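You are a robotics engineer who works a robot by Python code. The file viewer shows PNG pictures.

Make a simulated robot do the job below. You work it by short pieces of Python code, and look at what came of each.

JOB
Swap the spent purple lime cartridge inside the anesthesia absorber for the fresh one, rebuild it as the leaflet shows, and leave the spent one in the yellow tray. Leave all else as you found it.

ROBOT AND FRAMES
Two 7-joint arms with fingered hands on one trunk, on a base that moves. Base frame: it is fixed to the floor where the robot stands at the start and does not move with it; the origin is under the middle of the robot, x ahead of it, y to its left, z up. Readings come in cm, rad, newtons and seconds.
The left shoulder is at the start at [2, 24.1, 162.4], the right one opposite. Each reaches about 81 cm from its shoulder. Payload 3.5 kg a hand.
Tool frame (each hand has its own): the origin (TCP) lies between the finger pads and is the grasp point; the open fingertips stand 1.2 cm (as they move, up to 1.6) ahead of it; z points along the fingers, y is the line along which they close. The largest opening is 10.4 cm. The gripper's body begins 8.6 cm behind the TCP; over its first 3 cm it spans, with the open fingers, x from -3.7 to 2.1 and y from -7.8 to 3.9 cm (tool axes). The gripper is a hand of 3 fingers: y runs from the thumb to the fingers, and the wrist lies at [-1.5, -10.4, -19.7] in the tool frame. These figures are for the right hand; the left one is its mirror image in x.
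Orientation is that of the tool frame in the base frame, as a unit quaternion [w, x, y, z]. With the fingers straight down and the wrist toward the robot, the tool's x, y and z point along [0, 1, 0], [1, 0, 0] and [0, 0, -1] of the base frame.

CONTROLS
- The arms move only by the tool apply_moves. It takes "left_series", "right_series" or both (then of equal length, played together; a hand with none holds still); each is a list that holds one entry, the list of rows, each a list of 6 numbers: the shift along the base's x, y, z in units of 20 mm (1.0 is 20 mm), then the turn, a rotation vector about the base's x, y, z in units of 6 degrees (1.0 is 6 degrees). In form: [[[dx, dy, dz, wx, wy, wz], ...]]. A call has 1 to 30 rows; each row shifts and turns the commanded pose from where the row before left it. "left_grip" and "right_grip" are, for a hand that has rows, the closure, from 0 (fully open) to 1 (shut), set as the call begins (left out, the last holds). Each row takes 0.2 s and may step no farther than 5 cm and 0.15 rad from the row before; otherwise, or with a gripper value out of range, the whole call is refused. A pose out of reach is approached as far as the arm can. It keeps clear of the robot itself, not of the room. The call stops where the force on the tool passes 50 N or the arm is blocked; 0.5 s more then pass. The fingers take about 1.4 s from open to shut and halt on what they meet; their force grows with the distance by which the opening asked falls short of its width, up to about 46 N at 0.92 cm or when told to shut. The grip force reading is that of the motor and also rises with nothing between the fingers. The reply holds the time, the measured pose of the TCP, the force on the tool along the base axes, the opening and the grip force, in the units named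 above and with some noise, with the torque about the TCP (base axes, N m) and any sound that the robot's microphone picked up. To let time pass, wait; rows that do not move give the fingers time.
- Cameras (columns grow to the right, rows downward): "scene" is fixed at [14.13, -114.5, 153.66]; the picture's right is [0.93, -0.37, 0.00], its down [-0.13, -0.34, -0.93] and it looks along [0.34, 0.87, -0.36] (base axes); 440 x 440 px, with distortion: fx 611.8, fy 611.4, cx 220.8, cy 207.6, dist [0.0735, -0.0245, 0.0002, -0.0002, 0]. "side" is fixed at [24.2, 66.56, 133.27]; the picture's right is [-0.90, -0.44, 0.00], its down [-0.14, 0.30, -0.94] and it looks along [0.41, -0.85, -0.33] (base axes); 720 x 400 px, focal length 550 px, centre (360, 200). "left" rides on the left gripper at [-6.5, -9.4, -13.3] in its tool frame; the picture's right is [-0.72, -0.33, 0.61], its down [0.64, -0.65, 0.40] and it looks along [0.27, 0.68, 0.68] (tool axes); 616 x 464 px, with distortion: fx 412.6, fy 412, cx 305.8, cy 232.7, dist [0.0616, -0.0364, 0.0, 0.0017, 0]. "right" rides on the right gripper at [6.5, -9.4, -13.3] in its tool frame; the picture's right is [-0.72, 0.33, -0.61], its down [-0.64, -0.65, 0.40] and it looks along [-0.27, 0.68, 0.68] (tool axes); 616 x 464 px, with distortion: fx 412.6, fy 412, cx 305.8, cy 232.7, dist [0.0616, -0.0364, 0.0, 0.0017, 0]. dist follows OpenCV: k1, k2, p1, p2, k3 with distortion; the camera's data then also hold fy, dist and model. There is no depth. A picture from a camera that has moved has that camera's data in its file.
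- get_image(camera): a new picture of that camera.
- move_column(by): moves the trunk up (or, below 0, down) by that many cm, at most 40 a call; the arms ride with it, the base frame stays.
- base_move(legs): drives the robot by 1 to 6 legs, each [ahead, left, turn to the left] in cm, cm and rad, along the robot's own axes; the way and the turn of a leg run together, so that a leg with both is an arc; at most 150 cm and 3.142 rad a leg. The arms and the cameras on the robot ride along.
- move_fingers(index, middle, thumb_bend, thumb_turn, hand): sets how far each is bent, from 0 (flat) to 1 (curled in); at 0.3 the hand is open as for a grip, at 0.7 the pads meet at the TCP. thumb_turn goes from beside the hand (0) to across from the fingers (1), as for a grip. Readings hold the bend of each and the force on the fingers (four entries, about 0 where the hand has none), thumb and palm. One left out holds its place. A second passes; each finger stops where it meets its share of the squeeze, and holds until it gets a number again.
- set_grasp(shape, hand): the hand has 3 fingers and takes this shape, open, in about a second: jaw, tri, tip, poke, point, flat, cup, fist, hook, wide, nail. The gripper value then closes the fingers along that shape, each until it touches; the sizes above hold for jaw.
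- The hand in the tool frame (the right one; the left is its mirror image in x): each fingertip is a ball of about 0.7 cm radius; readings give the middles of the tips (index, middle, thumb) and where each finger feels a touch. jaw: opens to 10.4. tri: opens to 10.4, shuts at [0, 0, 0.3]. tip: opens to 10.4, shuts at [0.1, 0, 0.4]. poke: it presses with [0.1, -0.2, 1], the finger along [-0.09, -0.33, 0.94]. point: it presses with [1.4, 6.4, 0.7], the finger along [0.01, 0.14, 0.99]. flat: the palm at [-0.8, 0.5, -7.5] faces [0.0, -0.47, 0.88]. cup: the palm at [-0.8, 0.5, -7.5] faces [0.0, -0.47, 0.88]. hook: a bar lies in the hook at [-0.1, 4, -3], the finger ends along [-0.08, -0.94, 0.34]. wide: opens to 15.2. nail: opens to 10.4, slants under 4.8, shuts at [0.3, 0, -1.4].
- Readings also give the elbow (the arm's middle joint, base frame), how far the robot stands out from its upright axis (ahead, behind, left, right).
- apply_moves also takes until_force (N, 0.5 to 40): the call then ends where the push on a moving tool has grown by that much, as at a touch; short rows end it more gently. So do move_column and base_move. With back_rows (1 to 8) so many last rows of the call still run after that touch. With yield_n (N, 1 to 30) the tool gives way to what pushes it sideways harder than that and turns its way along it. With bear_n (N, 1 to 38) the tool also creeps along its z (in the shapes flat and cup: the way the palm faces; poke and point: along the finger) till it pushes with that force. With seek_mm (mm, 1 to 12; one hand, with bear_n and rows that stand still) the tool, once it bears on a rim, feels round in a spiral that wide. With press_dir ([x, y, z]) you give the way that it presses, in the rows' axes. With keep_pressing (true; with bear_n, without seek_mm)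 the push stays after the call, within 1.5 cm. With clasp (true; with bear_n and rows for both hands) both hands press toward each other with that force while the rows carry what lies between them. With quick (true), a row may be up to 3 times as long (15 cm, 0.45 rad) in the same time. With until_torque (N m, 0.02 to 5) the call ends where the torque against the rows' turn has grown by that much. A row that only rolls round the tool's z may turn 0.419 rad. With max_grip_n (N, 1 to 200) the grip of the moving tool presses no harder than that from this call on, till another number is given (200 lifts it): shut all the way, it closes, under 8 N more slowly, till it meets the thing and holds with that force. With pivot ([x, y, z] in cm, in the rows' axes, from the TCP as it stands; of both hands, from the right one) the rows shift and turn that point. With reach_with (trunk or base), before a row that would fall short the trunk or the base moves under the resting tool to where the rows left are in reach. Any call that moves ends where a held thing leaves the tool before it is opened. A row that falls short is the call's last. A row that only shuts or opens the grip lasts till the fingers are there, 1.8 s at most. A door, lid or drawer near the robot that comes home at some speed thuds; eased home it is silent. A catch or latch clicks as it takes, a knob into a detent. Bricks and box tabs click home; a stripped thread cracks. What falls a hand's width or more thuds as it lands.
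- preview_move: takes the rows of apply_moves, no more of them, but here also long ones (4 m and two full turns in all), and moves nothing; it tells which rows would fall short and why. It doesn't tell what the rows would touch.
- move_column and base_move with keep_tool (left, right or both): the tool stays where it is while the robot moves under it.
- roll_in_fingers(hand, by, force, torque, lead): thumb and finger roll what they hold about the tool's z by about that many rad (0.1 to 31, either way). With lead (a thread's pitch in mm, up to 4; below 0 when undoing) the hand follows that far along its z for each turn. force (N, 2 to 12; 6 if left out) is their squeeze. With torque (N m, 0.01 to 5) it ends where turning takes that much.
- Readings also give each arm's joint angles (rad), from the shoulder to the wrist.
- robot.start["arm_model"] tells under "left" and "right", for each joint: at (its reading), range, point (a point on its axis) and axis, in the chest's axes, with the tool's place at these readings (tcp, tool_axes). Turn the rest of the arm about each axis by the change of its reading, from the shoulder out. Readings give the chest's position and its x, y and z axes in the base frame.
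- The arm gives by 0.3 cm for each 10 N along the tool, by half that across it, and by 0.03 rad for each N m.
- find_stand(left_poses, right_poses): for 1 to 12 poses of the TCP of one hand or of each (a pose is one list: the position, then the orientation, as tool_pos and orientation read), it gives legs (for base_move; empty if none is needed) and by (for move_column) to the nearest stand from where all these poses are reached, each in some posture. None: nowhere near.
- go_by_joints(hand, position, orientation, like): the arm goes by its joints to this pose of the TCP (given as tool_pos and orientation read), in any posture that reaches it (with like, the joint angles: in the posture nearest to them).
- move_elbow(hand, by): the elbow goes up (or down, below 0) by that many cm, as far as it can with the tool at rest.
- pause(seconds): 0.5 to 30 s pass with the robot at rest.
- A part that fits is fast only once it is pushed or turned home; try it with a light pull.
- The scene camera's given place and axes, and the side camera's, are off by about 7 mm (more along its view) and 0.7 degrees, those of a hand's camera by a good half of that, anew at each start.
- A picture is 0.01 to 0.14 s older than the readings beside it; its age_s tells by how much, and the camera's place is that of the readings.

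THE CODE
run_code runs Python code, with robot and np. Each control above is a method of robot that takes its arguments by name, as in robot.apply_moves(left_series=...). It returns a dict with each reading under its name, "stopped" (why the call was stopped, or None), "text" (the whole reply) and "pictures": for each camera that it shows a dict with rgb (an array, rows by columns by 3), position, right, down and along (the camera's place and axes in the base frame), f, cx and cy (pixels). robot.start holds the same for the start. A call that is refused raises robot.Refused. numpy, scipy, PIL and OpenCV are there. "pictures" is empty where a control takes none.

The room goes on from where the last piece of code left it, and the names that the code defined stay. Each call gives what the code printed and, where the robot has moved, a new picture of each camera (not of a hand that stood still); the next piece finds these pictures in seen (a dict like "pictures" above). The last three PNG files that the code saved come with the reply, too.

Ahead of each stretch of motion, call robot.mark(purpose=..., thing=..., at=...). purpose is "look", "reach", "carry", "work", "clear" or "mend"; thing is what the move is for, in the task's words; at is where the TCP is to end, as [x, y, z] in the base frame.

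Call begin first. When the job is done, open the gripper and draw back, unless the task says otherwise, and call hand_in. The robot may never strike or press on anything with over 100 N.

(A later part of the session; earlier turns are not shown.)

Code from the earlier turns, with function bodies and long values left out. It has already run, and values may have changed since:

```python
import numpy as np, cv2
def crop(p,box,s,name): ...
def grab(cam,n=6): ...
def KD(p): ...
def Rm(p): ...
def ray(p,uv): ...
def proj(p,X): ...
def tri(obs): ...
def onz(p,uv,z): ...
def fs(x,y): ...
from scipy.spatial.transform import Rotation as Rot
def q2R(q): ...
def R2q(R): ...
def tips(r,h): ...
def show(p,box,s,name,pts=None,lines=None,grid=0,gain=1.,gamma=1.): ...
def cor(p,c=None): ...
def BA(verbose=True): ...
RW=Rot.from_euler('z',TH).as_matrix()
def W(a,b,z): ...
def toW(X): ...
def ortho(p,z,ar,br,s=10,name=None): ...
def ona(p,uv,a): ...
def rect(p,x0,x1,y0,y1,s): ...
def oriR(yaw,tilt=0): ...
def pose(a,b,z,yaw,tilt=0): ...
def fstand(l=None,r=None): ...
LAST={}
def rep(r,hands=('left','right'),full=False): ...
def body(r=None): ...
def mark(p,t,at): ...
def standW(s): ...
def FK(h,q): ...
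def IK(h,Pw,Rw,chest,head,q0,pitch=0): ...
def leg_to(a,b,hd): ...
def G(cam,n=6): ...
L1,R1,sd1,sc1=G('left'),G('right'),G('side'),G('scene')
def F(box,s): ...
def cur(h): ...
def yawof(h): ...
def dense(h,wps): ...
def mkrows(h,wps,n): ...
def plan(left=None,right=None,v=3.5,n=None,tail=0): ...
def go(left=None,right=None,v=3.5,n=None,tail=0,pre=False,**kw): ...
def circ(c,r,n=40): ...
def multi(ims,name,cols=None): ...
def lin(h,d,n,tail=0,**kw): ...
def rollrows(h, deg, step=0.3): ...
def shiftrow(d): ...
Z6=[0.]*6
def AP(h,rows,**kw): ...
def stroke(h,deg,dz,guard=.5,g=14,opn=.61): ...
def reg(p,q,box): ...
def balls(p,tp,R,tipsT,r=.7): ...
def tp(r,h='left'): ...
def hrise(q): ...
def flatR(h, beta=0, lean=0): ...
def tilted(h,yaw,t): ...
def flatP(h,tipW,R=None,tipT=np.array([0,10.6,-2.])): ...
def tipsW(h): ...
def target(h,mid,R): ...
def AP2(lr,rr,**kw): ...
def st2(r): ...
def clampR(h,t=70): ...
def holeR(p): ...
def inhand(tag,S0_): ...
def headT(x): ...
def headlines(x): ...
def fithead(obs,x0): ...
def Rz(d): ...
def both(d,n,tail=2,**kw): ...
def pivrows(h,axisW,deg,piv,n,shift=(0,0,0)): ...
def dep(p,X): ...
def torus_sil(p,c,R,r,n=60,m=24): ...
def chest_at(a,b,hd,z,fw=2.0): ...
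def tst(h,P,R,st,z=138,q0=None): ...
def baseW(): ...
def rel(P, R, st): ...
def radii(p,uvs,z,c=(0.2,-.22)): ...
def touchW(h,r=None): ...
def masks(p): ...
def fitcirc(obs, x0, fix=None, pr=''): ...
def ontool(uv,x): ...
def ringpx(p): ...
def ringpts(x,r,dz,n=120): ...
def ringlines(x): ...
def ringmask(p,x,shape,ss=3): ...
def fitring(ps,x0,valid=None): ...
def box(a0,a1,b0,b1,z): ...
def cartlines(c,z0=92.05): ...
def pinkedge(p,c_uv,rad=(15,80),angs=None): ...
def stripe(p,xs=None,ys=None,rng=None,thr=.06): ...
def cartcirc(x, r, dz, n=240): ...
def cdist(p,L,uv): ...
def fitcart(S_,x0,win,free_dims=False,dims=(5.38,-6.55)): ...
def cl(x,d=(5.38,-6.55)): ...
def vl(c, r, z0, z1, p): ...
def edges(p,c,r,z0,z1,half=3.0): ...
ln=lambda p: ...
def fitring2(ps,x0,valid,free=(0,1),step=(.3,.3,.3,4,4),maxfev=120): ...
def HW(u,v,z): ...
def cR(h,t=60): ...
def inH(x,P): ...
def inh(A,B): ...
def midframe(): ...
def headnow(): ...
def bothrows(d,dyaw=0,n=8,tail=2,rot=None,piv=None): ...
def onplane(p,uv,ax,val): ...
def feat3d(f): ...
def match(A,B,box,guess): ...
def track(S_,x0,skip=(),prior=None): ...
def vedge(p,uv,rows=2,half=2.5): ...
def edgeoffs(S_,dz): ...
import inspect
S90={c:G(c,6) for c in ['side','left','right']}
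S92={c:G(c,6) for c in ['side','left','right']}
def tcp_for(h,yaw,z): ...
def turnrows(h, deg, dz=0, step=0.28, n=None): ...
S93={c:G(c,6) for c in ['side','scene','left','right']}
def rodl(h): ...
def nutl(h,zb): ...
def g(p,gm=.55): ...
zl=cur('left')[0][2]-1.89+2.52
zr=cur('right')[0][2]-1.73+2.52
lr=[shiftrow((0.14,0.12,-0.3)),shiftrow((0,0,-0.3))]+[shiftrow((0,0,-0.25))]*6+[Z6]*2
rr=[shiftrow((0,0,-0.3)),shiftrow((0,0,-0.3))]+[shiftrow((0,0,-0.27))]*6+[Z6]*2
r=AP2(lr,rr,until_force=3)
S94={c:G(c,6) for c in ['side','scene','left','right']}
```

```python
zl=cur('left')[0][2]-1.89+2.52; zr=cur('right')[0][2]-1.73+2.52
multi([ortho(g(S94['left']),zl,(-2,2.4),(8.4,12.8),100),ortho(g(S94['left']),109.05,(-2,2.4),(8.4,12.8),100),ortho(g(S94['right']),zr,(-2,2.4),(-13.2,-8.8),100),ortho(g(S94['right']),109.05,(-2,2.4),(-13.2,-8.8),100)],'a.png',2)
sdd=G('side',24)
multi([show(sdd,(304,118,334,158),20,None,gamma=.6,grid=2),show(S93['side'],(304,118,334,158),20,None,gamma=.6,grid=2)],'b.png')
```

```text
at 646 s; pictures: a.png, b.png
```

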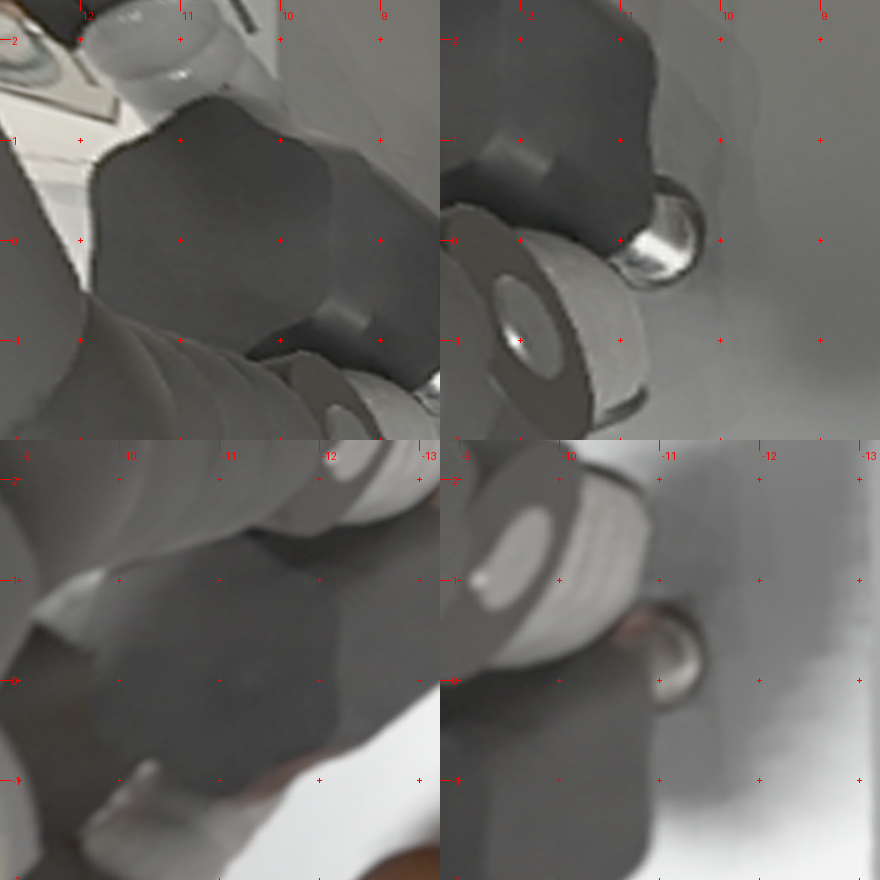

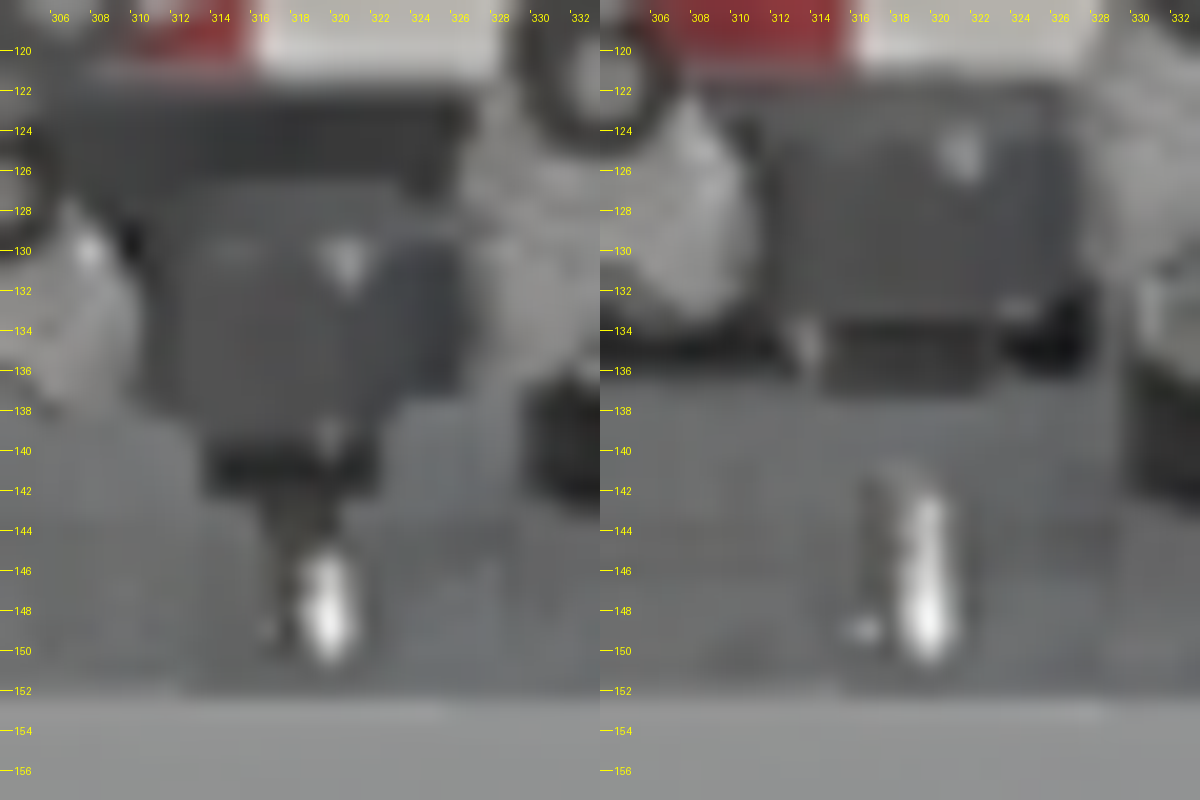

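```python
lr=[shiftrow((-0.12,-0.04,-0.02))]+[shiftrow((0,0,-0.2))]*5+[Z6]*2
rr=[shiftrow((0.04,0,-0.02))]+[shiftrow((0,0,-0.2))]*5+[Z6]*2
r=AP2(lr,rr,until_force=4)
for h in ('left','right'): tp(r,h)
S95={c:G(c,6) for c in ['side','scene','left','right']}
multi([show(S95['right'],(225,250,365,380),5,None,gamma=.5,grid=10),show(S95['left'],(275,250,415,380),5,None,gamma=.5,grid=10)],'a.png',2)
multi([show(cor(S95['side']),(280,80,380,170),7,None),show(cor(S95['scene']),(290,150,440,270),5,None)],'b.png')
```

```text
t648.0  {}
   left [  0.19  10.65 111.57] z [-0.  0. -1.] F [-1.27 -0.21  0.67] ff [5.9, 0.0] tips [  1.92  11.46 111.2 ] [ -0.35  11.35 117.48] touch [  1.47  11.3  111.26] [ -1.31   9.87 111.26]
   right [  0.03 -10.88 111.3 ] z [ 0.01 -0.   -1.  ] F [-0.12 -0.91  1.21] ff [12.3, 0.0] tips [ -1.59 -10.16 110.88] [  0.66 -10.19 117.15] touch [ -1.23 -10.28 110.98] [  1.58 -11.56 111.09]
    tips [[0.01, 1.91, 0.37], [0.88, -0.19, -5.91], [-0.01, -2.31, 0.34]] ff [5.9, 0.0, 0.1, 0.0, 7.4, 0.0] touch [[0.05, 1.43, 0.31], None, [-0.08, -1.69, 0.31]] mean [-1.27 -0.21  0.67]
    tips [[0.02, 1.77, 0.41], [-0.9, -0.33, -5.85], [0.01, -2.19, 0.23]] ff [12.3, 0.0, 0.1, 0.0, 12.8, 0.0] touch [[-0.02, 1.4, 0.31], None, [-0.02, -1.69, 0.22]] mean [-0.12 -0.91  1.21]
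at 648 s; pictures: scene, right, left, side, a.png, b.png
```

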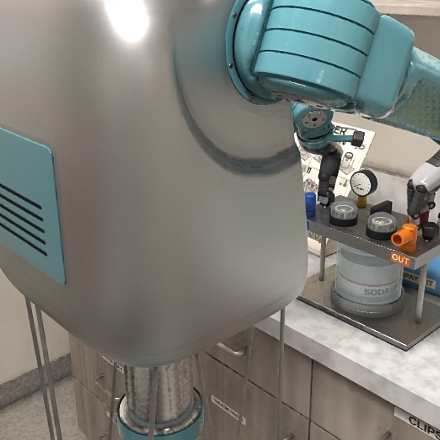

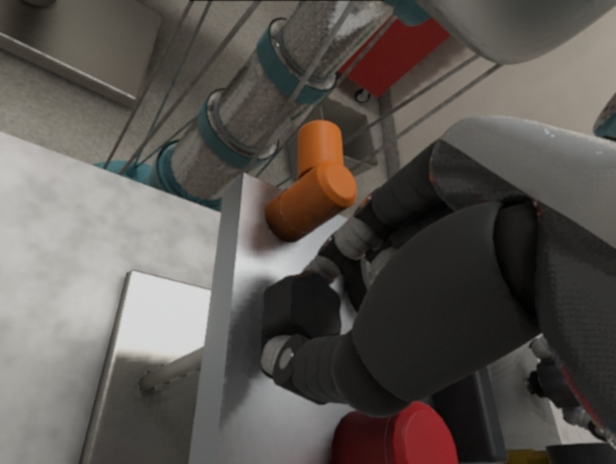

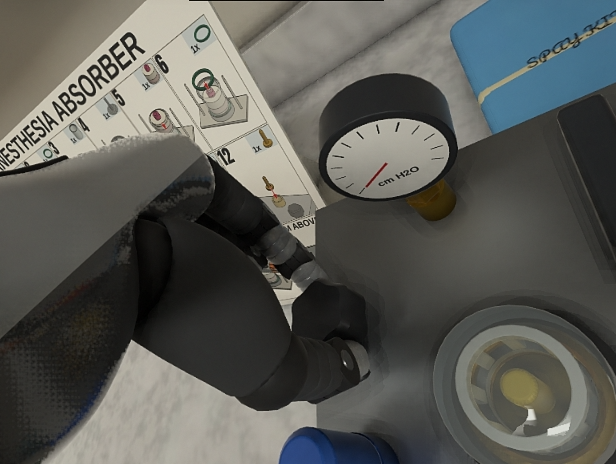

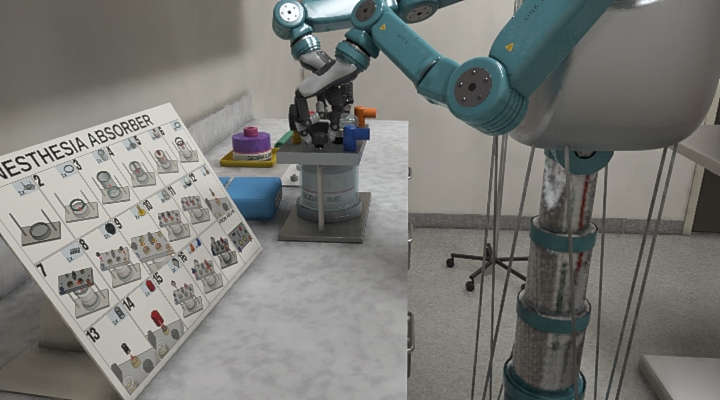

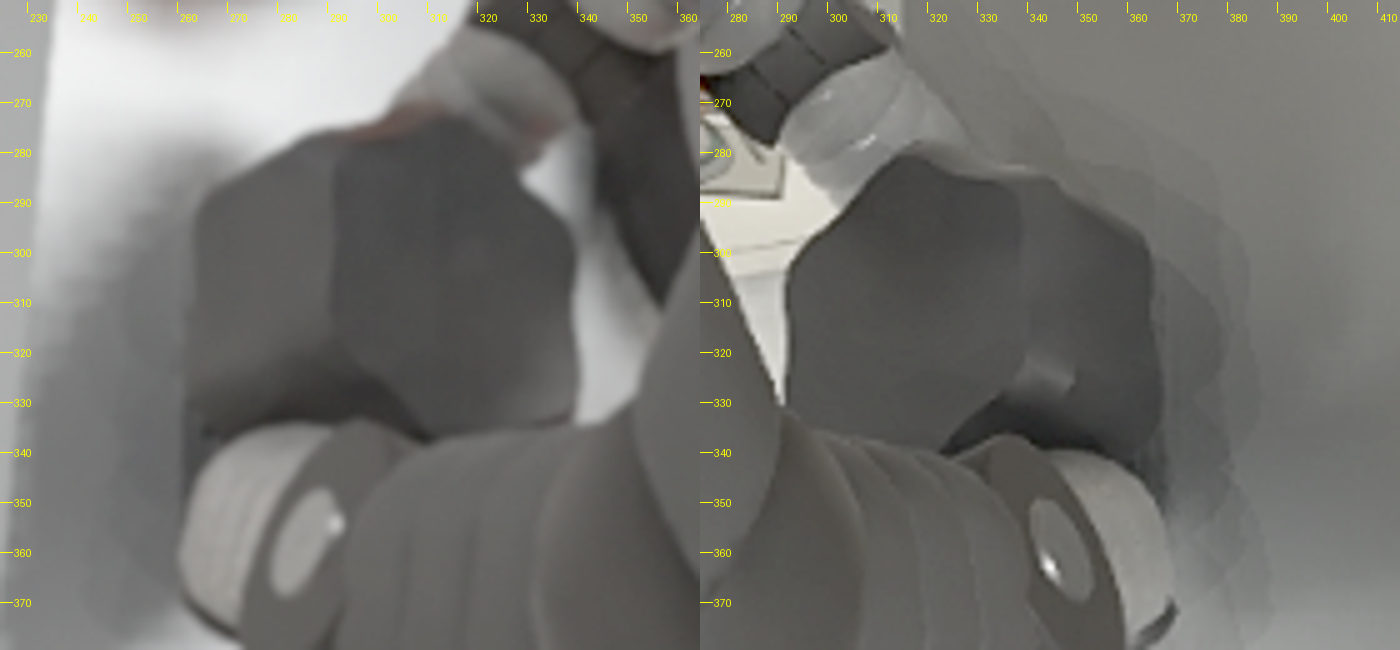

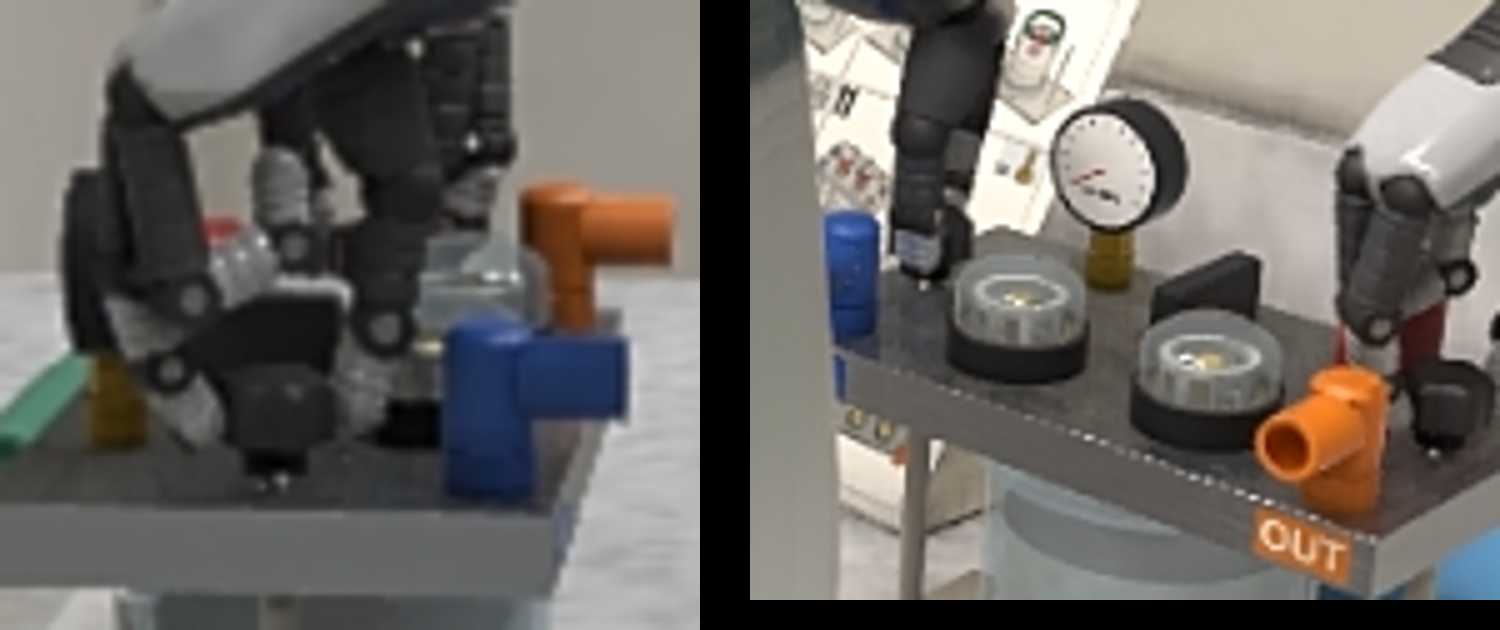

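```python
def axisrows(h,deg,n=23,dz=0):
    p,R=cur(h); T=np.array(LAST[h+'_fingertips']); o=(T[0]+T[2])/2; o[2]=0
    c=p+(R@o)@RW
    v=np.minimum(1,np.minimum(np.arange(n)+.7,n-np.arange(n)-.3)/1.5); s=np.cumsum(v)/v.sum(); rows=[]; prev=p; sp=0
    for k in s:
        q=c+Rot.from_euler('z',np.radians(deg*k)).apply(p-c)+np.array([0,0,dz*k])
        rows.append([float(x) for x in list(RW@(q-prev)/2)+[0,0,deg*(k-sp)/6]]); prev=q; sp=k
    print(h,'axis',c[:2],'max step',np.radians(np.abs(np.array(rows)[:,5]).max()*6))
    return rows
lr=axisrows('left',-178); rr=axisrows('right',-178)
print(robot.preview_move(left_series=[lr],right_series=[rr])['text'])
```

```text
left axis [ 0.01 10.57] max step 0.14164222197036094
right axis [  0.21 -10.98] max step 0.14164222197036094
every row is in reach
left fingertips at the last pose, as now bent (base frame): [[72.2, -19.2, 111.1], [74.3, -18.2, 117.4], [75.0, -16.1, 111.2]]
right fingertips at the last pose, as now bent (base frame): [[83.6, -37.8, 110.9], [81.5, -38.6, 117.2], [79.6, -37.7, 111.1]]
at 648 s; pictures: scene, side
```

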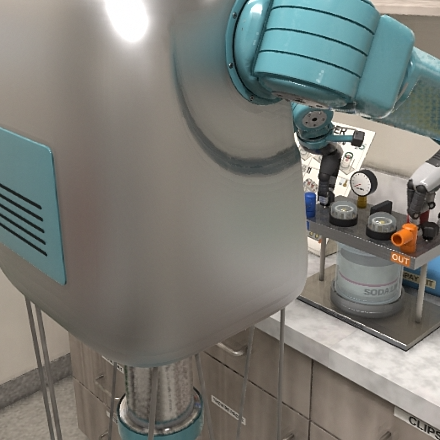

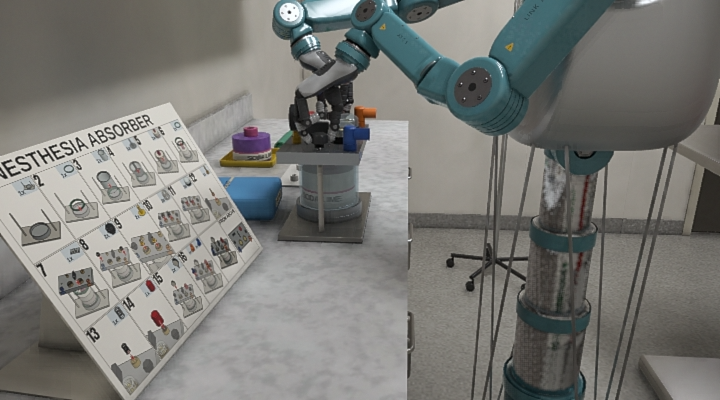

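```python
mark('work','head nuts',W(0.18,10.62,111.2))
def s3(r):
    LAST.update({k:v for k,v in r.items() if k!='pictures'})
    print('t%.1f'%r['clock'],r['stopped'] or '',r.get('heard',''),[k for k in r if 'reach' in k])
    for h in ('left','right'):
        p,R=cur(h); T=np.array(r[h+'_fingertips']); o=(T[0]+T[2])/2; c=p+(R@o)@RW
        print('  ',h,p,'yaw %.1f'%yawof(h),'mid',c,'F',np.array(r[h+'_force'])@RW,'M',np.array(r[h+'_moment'])@RW,'gap',r[h+'_finger_gap'],'ff',r[h+'_finger forces'][0],r[h+'_finger forces'][4],'q',np.round(r[h+'_joint angles'],1))
    return r
r=s3(robot.apply_moves(left_series=[[Z6]*2+lr],right_series=[[Z6]*2+rr],left_grip=1.,right_grip=1.,max_grip_n=14,bear_n=3,until_torque=.25))
S96={c:G(c,6) for c in ['side','scene','left','right']}
multi([show(S96['right'],(225,250,365,380),5,None,gamma=.5,grid=10),show(S96['left'],(275,250,415,380),5,None,gamma=.5,grid=10)],'a.png',2)
multi([show(cor(S96['side']),(280,80,380,170),7,None),show(cor(S96['scene']),(290,150,440,270),5,None)],'b.png')
```

```text
t653.6   []
   left [ -0.04  10.48 111.41] yaw -153.3 mid [  0.07  10.7  111.08] F [0.04 1.49 4.6 ] M [-0.02  0.02  0.08] gap 2.4 ff 13.9 14.5 q [ 1.2 -0.1 -1.   0.4  1.4 -1.8 -2.2]
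   right [  0.31 -11.05 111.27] yaw -23.1 mid [  0.04 -10.92 110.96] F [ 0.71 -0.38  2.2 ] M [-0.01 -0.03  0.  ] gap 2.72 ff 13.6 13.0 q [ 0.5  0.2 -0.7  1.8 -0.1 -1.7  1. ]
at 654 s; pictures: scene, right, left, side, a.png, b.png
```

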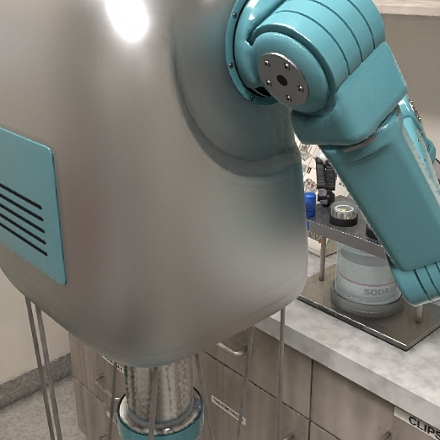

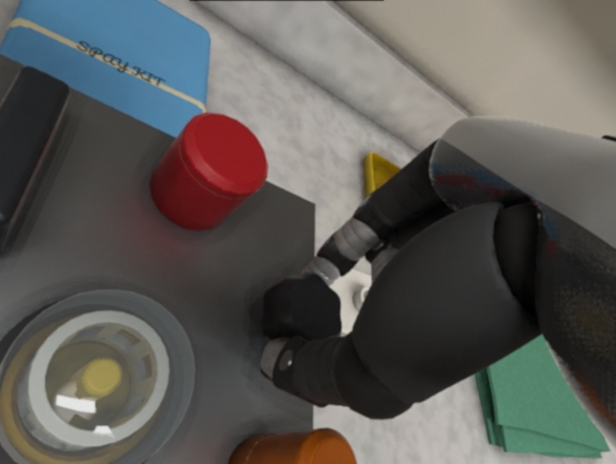

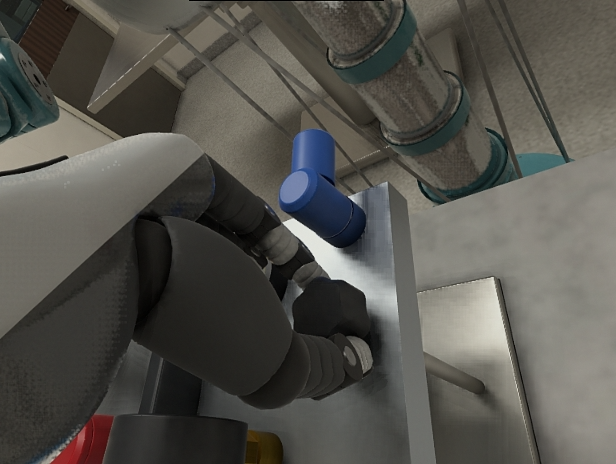

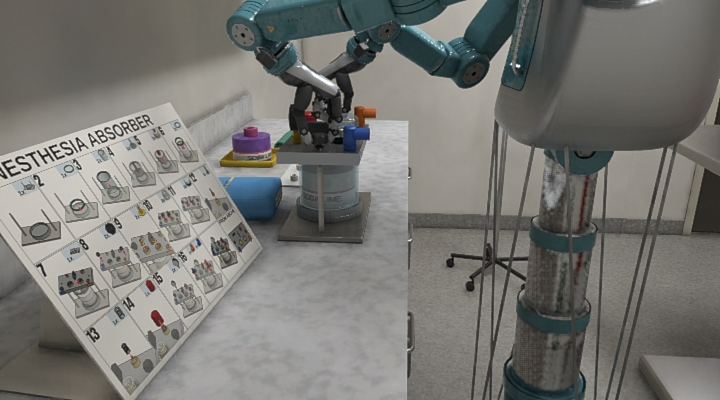

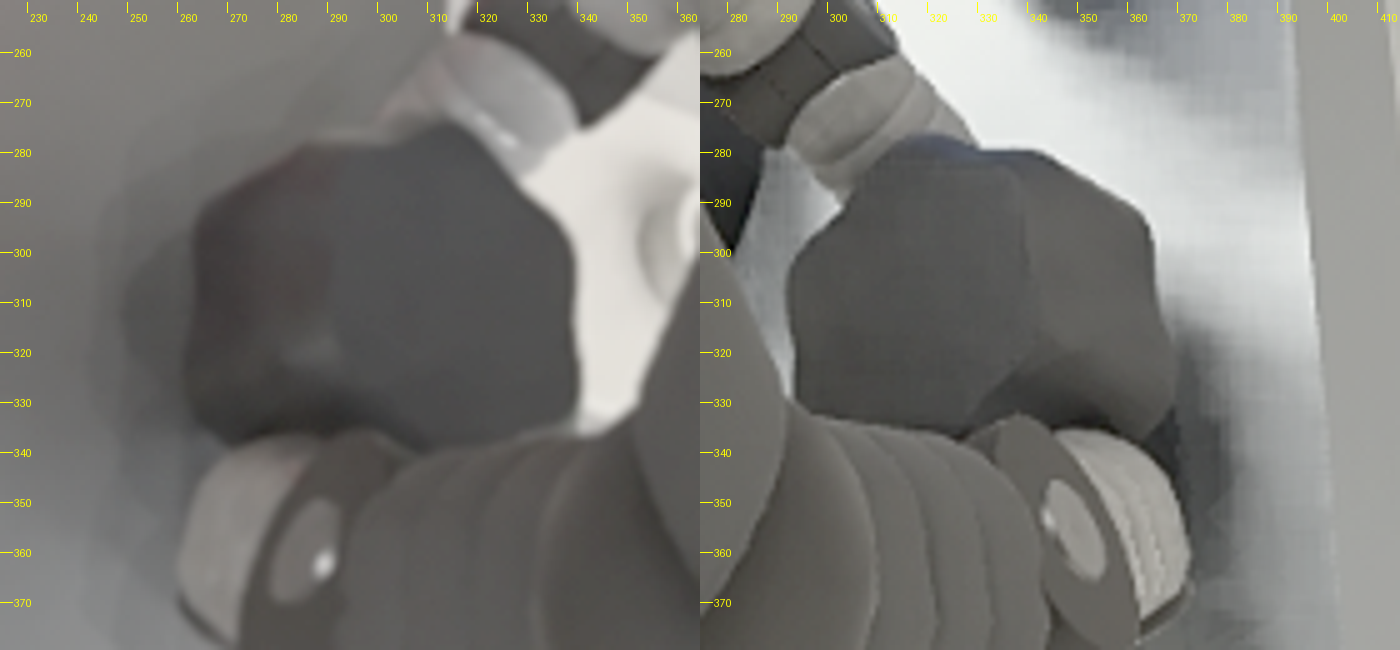

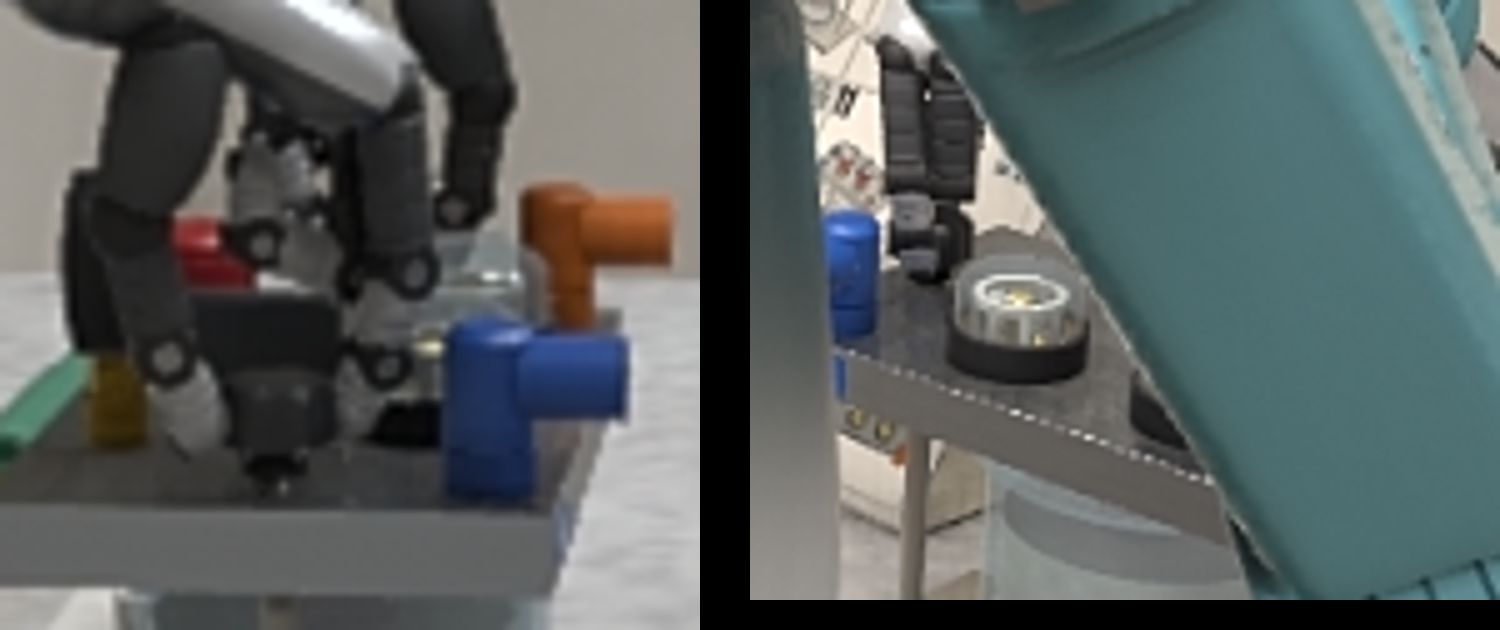

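```python
def back2(dl=(0,0,0),dr=(0,0,0),degl=180,degr=180,opn=.61):
    a=rollrows('left',degl,.33); b=rollrows('right',degr,.33); n=max(len(a),len(b))
    a=a+[Z6]*(n-len(a)); b=b+[Z6]*(n-len(b))
    return s3(robot.apply_moves(left_series=[[Z6]+a+[shiftrow(dl)]],right_series=[[Z6]+b+[shiftrow(dr)]],left_grip=opn,right_grip=opn))
def turn2(deg=-180,g=14,step=.28,**kw):
    a=rollrows('left',deg,step)
    return s3(robot.apply_moves(left_series=[[Z6]+a],right_series=[[Z6]+a],left_grip=1.,right_grip=1.,max_grip_n=g,**kw))
r=back2((0.12,0.15,0.12),(-0.17,0.08,0.2),178,178)
S97={c:G(c,6) for c in ['side','scene','left','right']}
multi([show(S97['right'],(225,250,365,380),5,None,gamma=.5,grid=10),show(S97['left'],(275,250,415,380),5,None,gamma=.5,grid=10)],'a.png',2)
multi([show(cor(S97['side']),(280,80,380,170),7,None),show(cor(S97['scene']),(290,150,440,270),5,None)],'b.png')
```

```text
t657.9  pop []
   left [  0.1   10.56 111.39] yaw 24.9 mid [  0.09  10.56 111.01] F [ 0.11  0.28 -0.6 ] M [-0.01  0.03  0.03] gap 3.81 ff 0.1 0.0 q [ 0.5  0.1 -0.8  1.7 -0.2 -1.8  1.1]
   right [  0.16 -10.92 111.36] yaw 154.9 mid [  0.21 -10.92 111.02] F [-0.17 -0.15  0.4 ] M [ 0.02 -0.01  0.02] gap 4.01 ff 0.0 0.1 q [ 1.2  0.1 -1.1  0.5  1.4 -1.9 -2.3]
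at 658 s; pictures: scene, right, left, side, a.png, b.png
```

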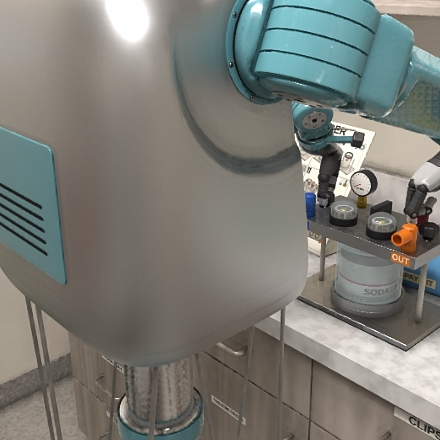

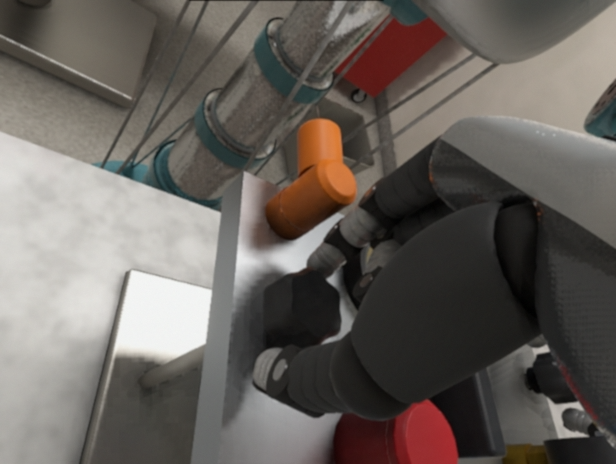

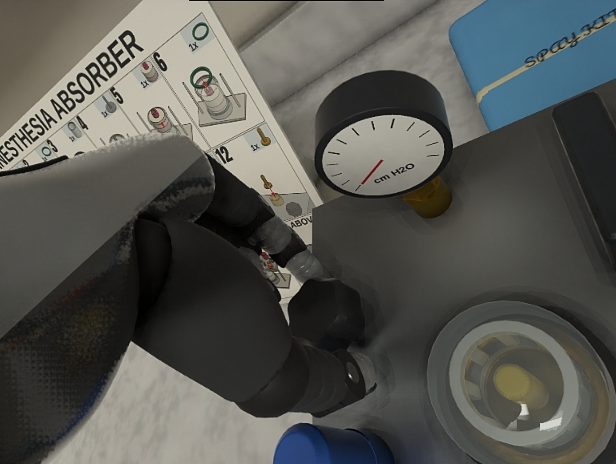

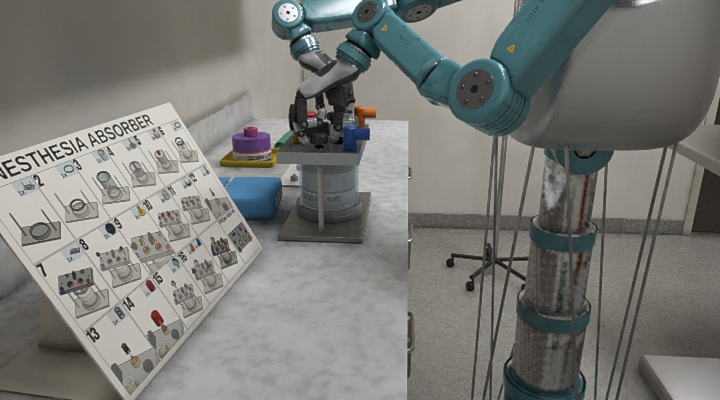

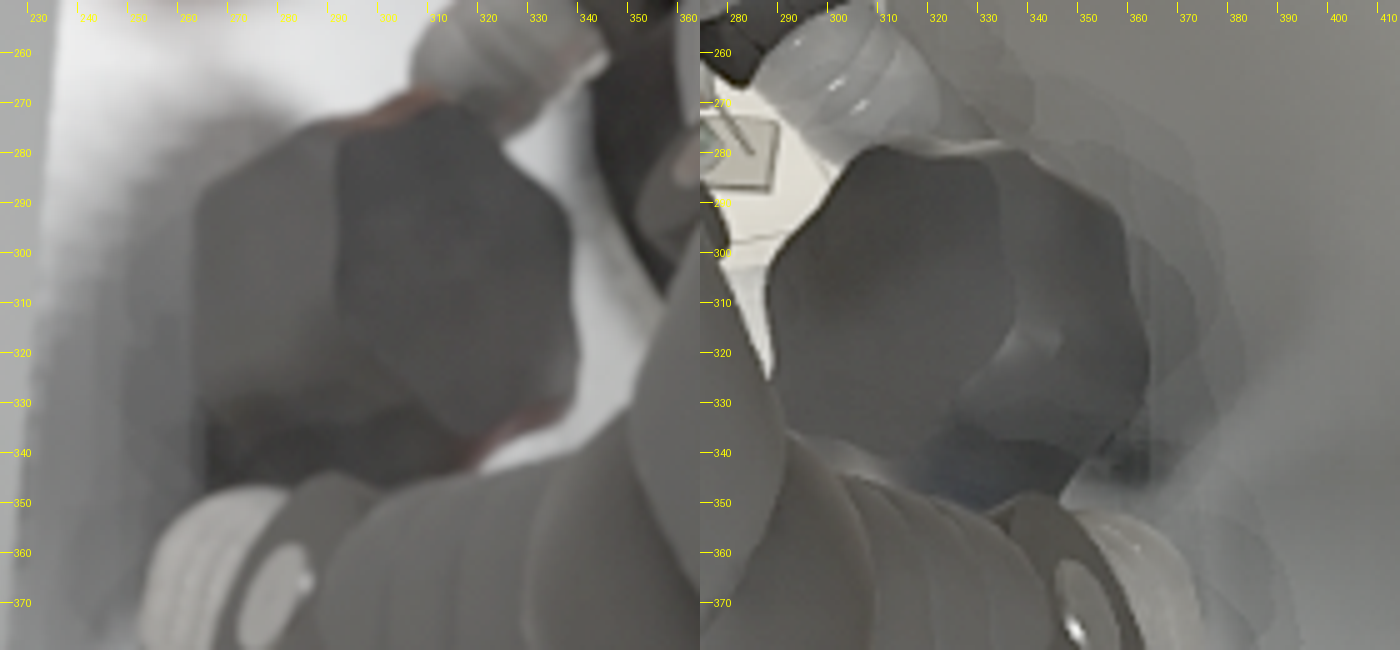

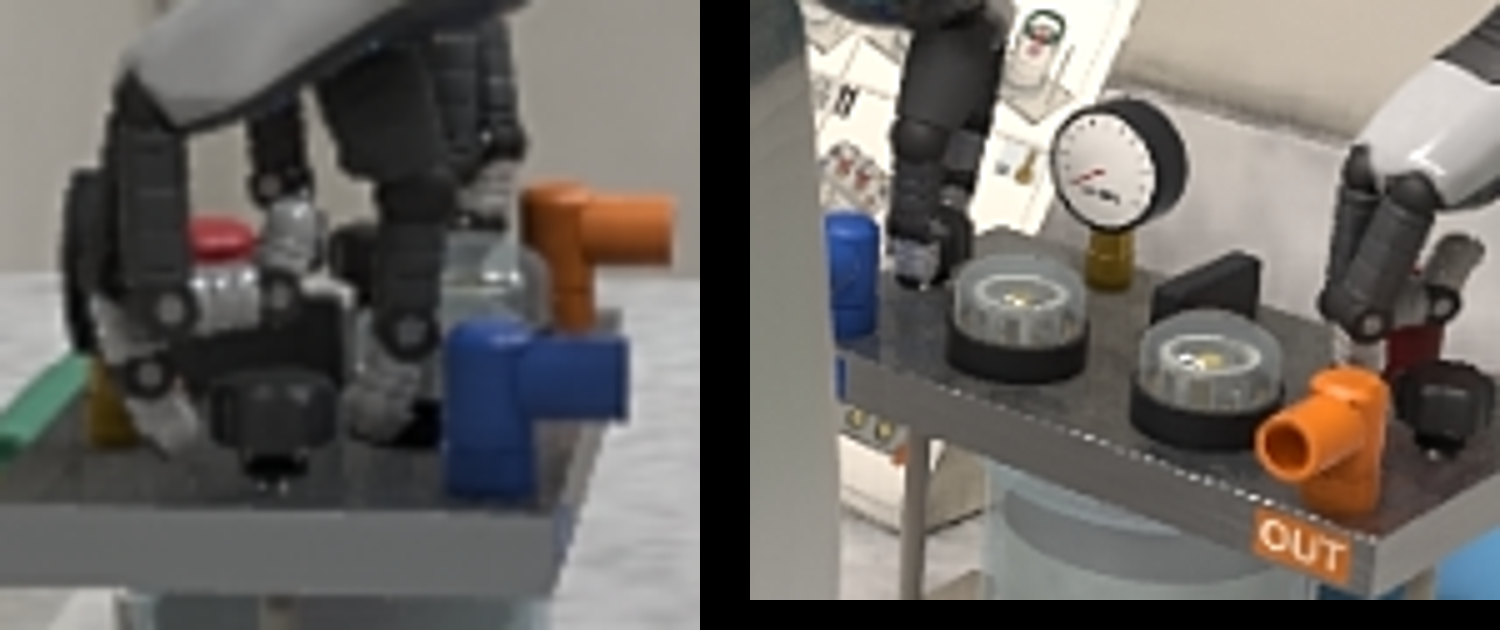

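```python
print(r['text'])
sd97=G('side',24); sc97=G('scene',24)
multi([show(S_,(304,122,334,158),12,None,gamma=.6,grid=4) for S_ in (S95['side'],S96['side'],sd97,sd1)],'a.png',4)
for nm,box in (('blue',(341,123,372,153)),('orange',(352,104,380,124)),('gauge',(286,102,296,132)),('plate',(275,150,365,168))):
    print(nm,reg(S90['side'],sd97,box),reg(S95['side'],sd97,box),reg(sd1,sd97,box))
for nm,box in (('blue',(304,190,318,220)),('orange',(390,222,420,252)),('gauge',(348,167,380,210)),('domeL',(328,198,360,228)),('domeR',(365,212,392,240)),('nutR',(418,218,440,244))):
    print(nm,reg(S90['scene'],sc97,box),reg(S95['scene'],sc97,box),reg(sc1,sc97,box))
print('R orange',reg(S95['right'],S97['right'],(262,115,360,240)),'plate',reg(S95['right'],S97['right'],(210,165,275,230)))
multi([show(S95['right'],(200,100,400,260),3.5,None,gamma=.7,grid=20),show(S97['right'],(200,100,400,260),3.5,None,gamma=.7,grid=20)],'b.png')
```

```text
clock: 657.9
left_tool_pos: [73.66, -17.71, 111.39]
left_orientation: [0.001, 0.374, 0.928, 0.001]
left_force: [0.0, 0.3, -0.6]
left_moment: [-0.02, 0.02, 0.03]
left_finger_gap: 3.81
left_grip_force: 0.1
left_shape: tip
left_bend: [0.54, 0.93, 0.56, 1.0]
left_finger forces: [0.1, 0.0, 0.1, 0.0, 0.0, 0.1]
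left_fingertips: [[0.05, 2.75, 0.44], [0.88, -0.35, -4.72], [-0.02, -2.78, 0.31]]
left_joint angles: [0.548, 0.082, -0.775, 1.714, -0.173, -1.794, 1.117]
left_elbow: [42.09, -12.01, 121.29]
right_tool_pos: [81.48, -37.71, 111.36]
right_orientation: [0.001, -0.683, 0.731, 0.002]
right_force: [-0.1, -0.2, 0.4]
right_moment: [0.02, 0.0, 0.02]
right_finger_gap: 4.01
right_grip_force: 0.1
right_shape: tip
right_bend: [0.54, 0.93, 0.56, 1.0]
right_finger forces: [0.0, 0.0, 0.1, 0.1, 0.1, 0.0]
right_fingertips: [[-0.04, 2.69, 0.44], [-0.9, -0.4, -4.68], [0.0, -2.77, 0.25]]
right_joint angles: [1.196, 0.075, -1.051, 0.496, 1.438, -1.899, -2.307]
right_elbow: [69.93, -53.27, 136.25]
left joints allow a turn about the tool's z of: [3.142, -0.524]
right joints allow a turn about the tool's z of: [3.665, -0.175]
trunk travel left (down, up): [-55.6, 19.8]
robot x, y, heading: [32.47, -41.74, 0.355]
stands out: [63.2, 24.0, 30.9, 31.2]
chest position: [32.9, -41.81, 146.36]
chest axes: [[0.9354, 0.3533, -0.0107], [-0.3534, 0.9355, 0.0004], [0.0102, 0.0034, 0.9999]]
heard: pop
blue [ 0.17 -0.13] [0.17 0.15] [-0.01 -0.23]
orange [0.3  0.43] [ 0.02 -0.  ] [-0.31  0.01]
gauge [0.29 0.72] [-0.3   0.03] [-0.54 -0.37]
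plate [1.91 0.24] [ 0.08 -0.02] [-0.44  0.08]
Traceback (most recent call last):
  File "code177", line 7, in <module>
    print(nm,reg(S90['scene'],sc97,box),reg(S95['scene'],sc97,box),reg(sc1,sc97,box))
                 ~~~^^^^^^^^^
KeyError: 'scene'
at 658 s; pictures: a.png
```

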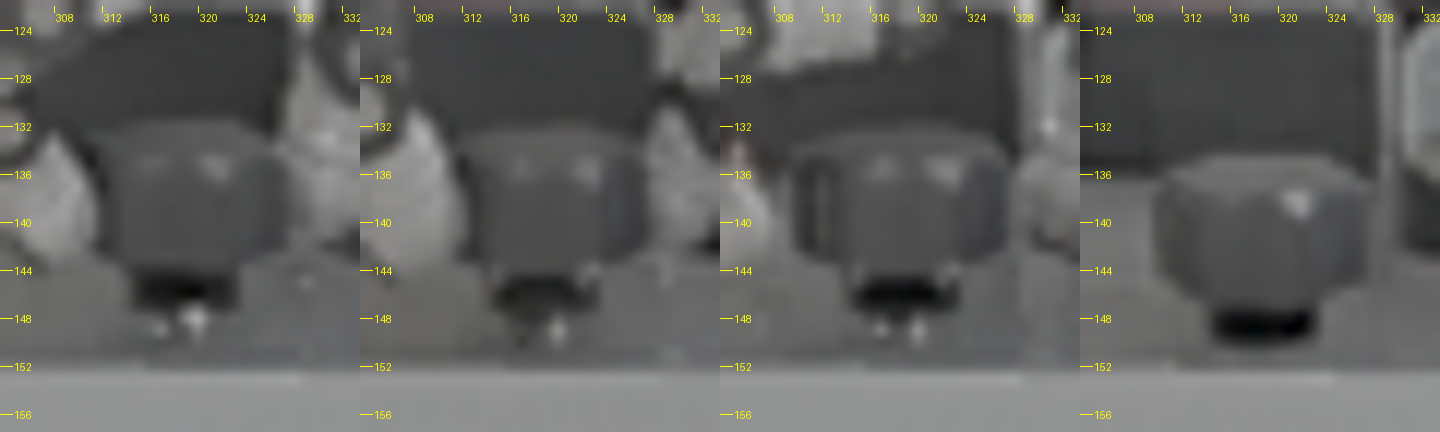

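```python
for nm,box in (('blue',(304,190,316,220)),('orange',(390,222,420,252)),('gauge',(348,167,380,210)),('domeL',(328,198,360,228)),('domeR',(365,212,392,240)),('nutR',(418,218,440,244))):
    print(nm,reg(S95['scene'],sc97,box),reg(sc1,sc97,box))
print('R orange',reg(S95['right'],S97['right'],(262,115,345,240)),'plate',reg(S95['right'],S97['right'],(210,165,275,230)))
multi([show(S_,(338,100,382,158),10,None,gamma=.7,grid=4) for S_ in (sd1,S95['side'],sd97)],'a.png',3)
multi([show(S95['right'],(200,100,400,260),3.5,None,gamma=.7,grid=20),show(S97['right'],(200,100,400,260),3.5,None,gamma=.7,grid=20)],'b.png')
multi([ortho(g(S_['left']),113.3,(-8,-2),(7,13),70) for S_ in (S93,S95,S97)]+[ortho(g(S96['left']),113.3,(-8,-2),(7,13),70)],'c.png',4)
```

```text
blue [0.09 0.15] [ 0.2  -0.45]
orange [-0.19  0.03] [0.17 0.11]
gauge [-0.01 -0.  ] [ 0.22 -0.15]
domeL [0.03 0.  ] [ 0.04 -0.19]
domeR [ 0.02 -0.01] [ 0.22 -0.18]
nutR [-0.83  0.3 ] [ 0.19 -1.27]
R orange [-0.92 -2.12] plate [ 0.16 -0.88]
at 658 s; pictures: a.png, b.png, c.png
```

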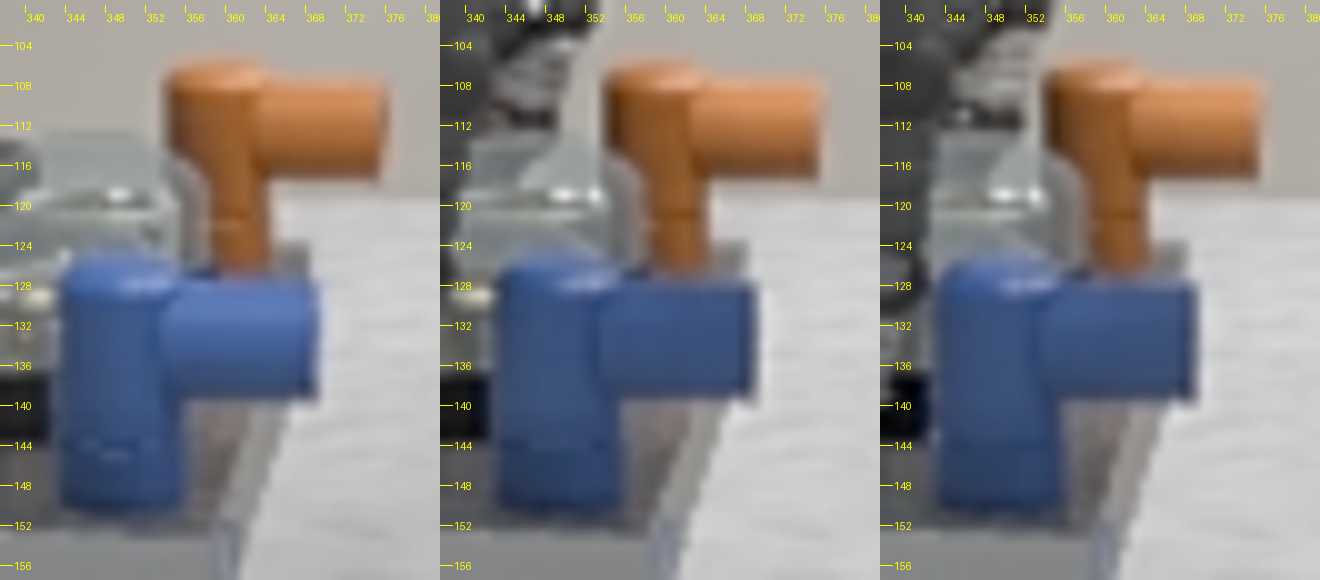

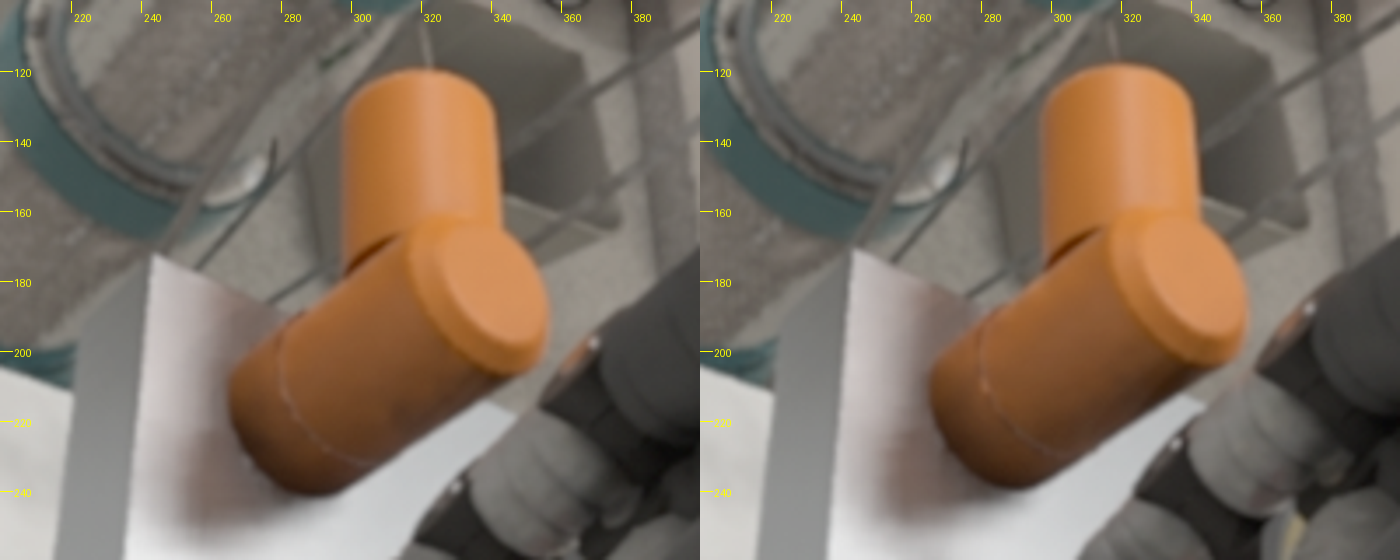

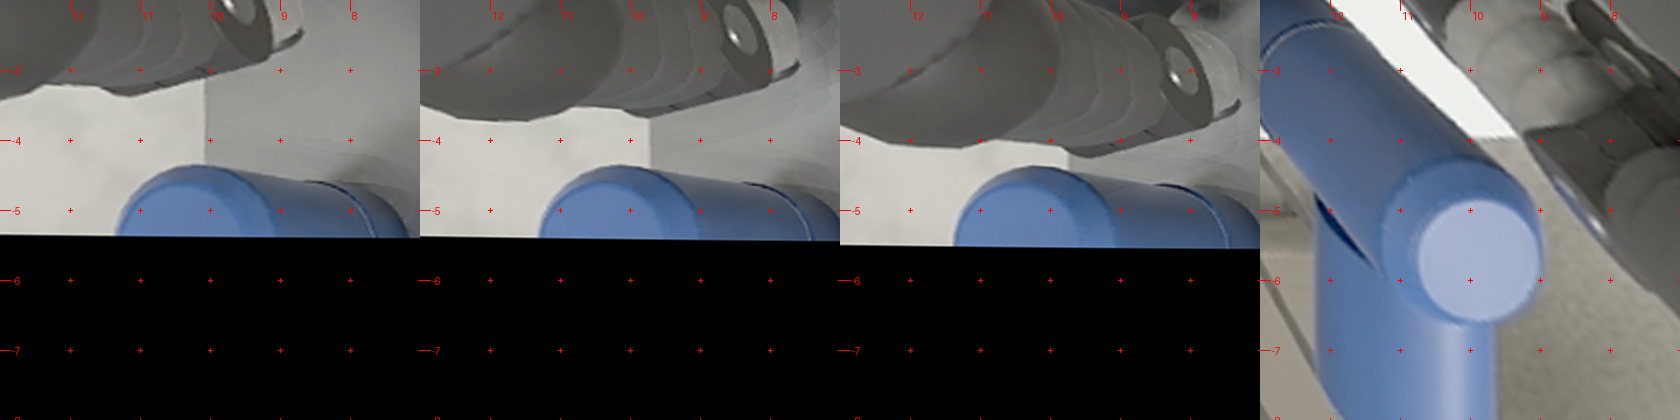

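```python
def rrows(deg,n):
    v=np.minimum(1,np.minimum(np.arange(n)+.9,n-np.arange(n)-.1)/2); v=v/v.sum()*deg/6
    return [[0.,0.,0.,0.,0.,float(k)] for k in v]
def nrows(deg,step): return int(np.ceil(abs(np.radians(deg))/step))+1
def turn2(dl=-120,dr=-120,g=14,step=.28,**kw):
    n=nrows(max(abs(dl),abs(dr)),step)
    return s3(robot.apply_moves(left_series=[[Z6]+rrows(dl,n)],right_series=[[Z6]+rrows(dr,n)],left_grip=1.,right_grip=1.,max_grip_n=g,**kw))
def back2(sl=(0,0,0),sr=(0,0,0),dl=120,dr=120,opn=.65):
    n=nrows(max(abs(dl),abs(dr)),.33)
    return s3(robot.apply_moves(left_series=[[shiftrow(sl)]+rrows(dl,n)],right_series=[[shiftrow(sr)]+rrows(dr,n)],left_grip=opn,right_grip=opn))
r=turn2(-183,-120,bear_n=2.5,until_torque=.3)
S98={c:G(c,6) for c in ['side','scene','left','right']}
multi([show(S98['right'],(225,250,365,380),5,None,gamma=.5,grid=10),show(S98['left'],(275,250,415,380),5,None,gamma=.5,grid=10)],'a.png',2)
multi([show(cor(S98['side']),(280,80,380,170),7,None),show(cor(S98['scene']),(290,150,440,270),5,None)],'b.png')
```

```text
t662.4   ['left hand out of reach, approached as far as the arm can']
   left [  0.09  10.68 111.39] yaw -155.2 mid [  0.14  10.76 110.99] F [0.18 2.4  0.4 ] M [-0.02 -0.02 -0.01] gap 2.5 ff 13.1 13.6 q [ 1.3 -0.1 -1.1  0.2  1.4 -1.8 -2.4]
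   right [  0.23 -11.01 111.13] yaw 34.8 mid [  0.09 -10.96 110.75] F [-1.33 -2.6   2.5 ] M [-0.02  0.05  0.04] gap 2.76 ff 11.5 14.0 q [ 0.6  0.5 -0.7  1.8  0.7 -1.2  0.1]
at 662 s; pictures: scene, right, left, side, a.png, b.png
```

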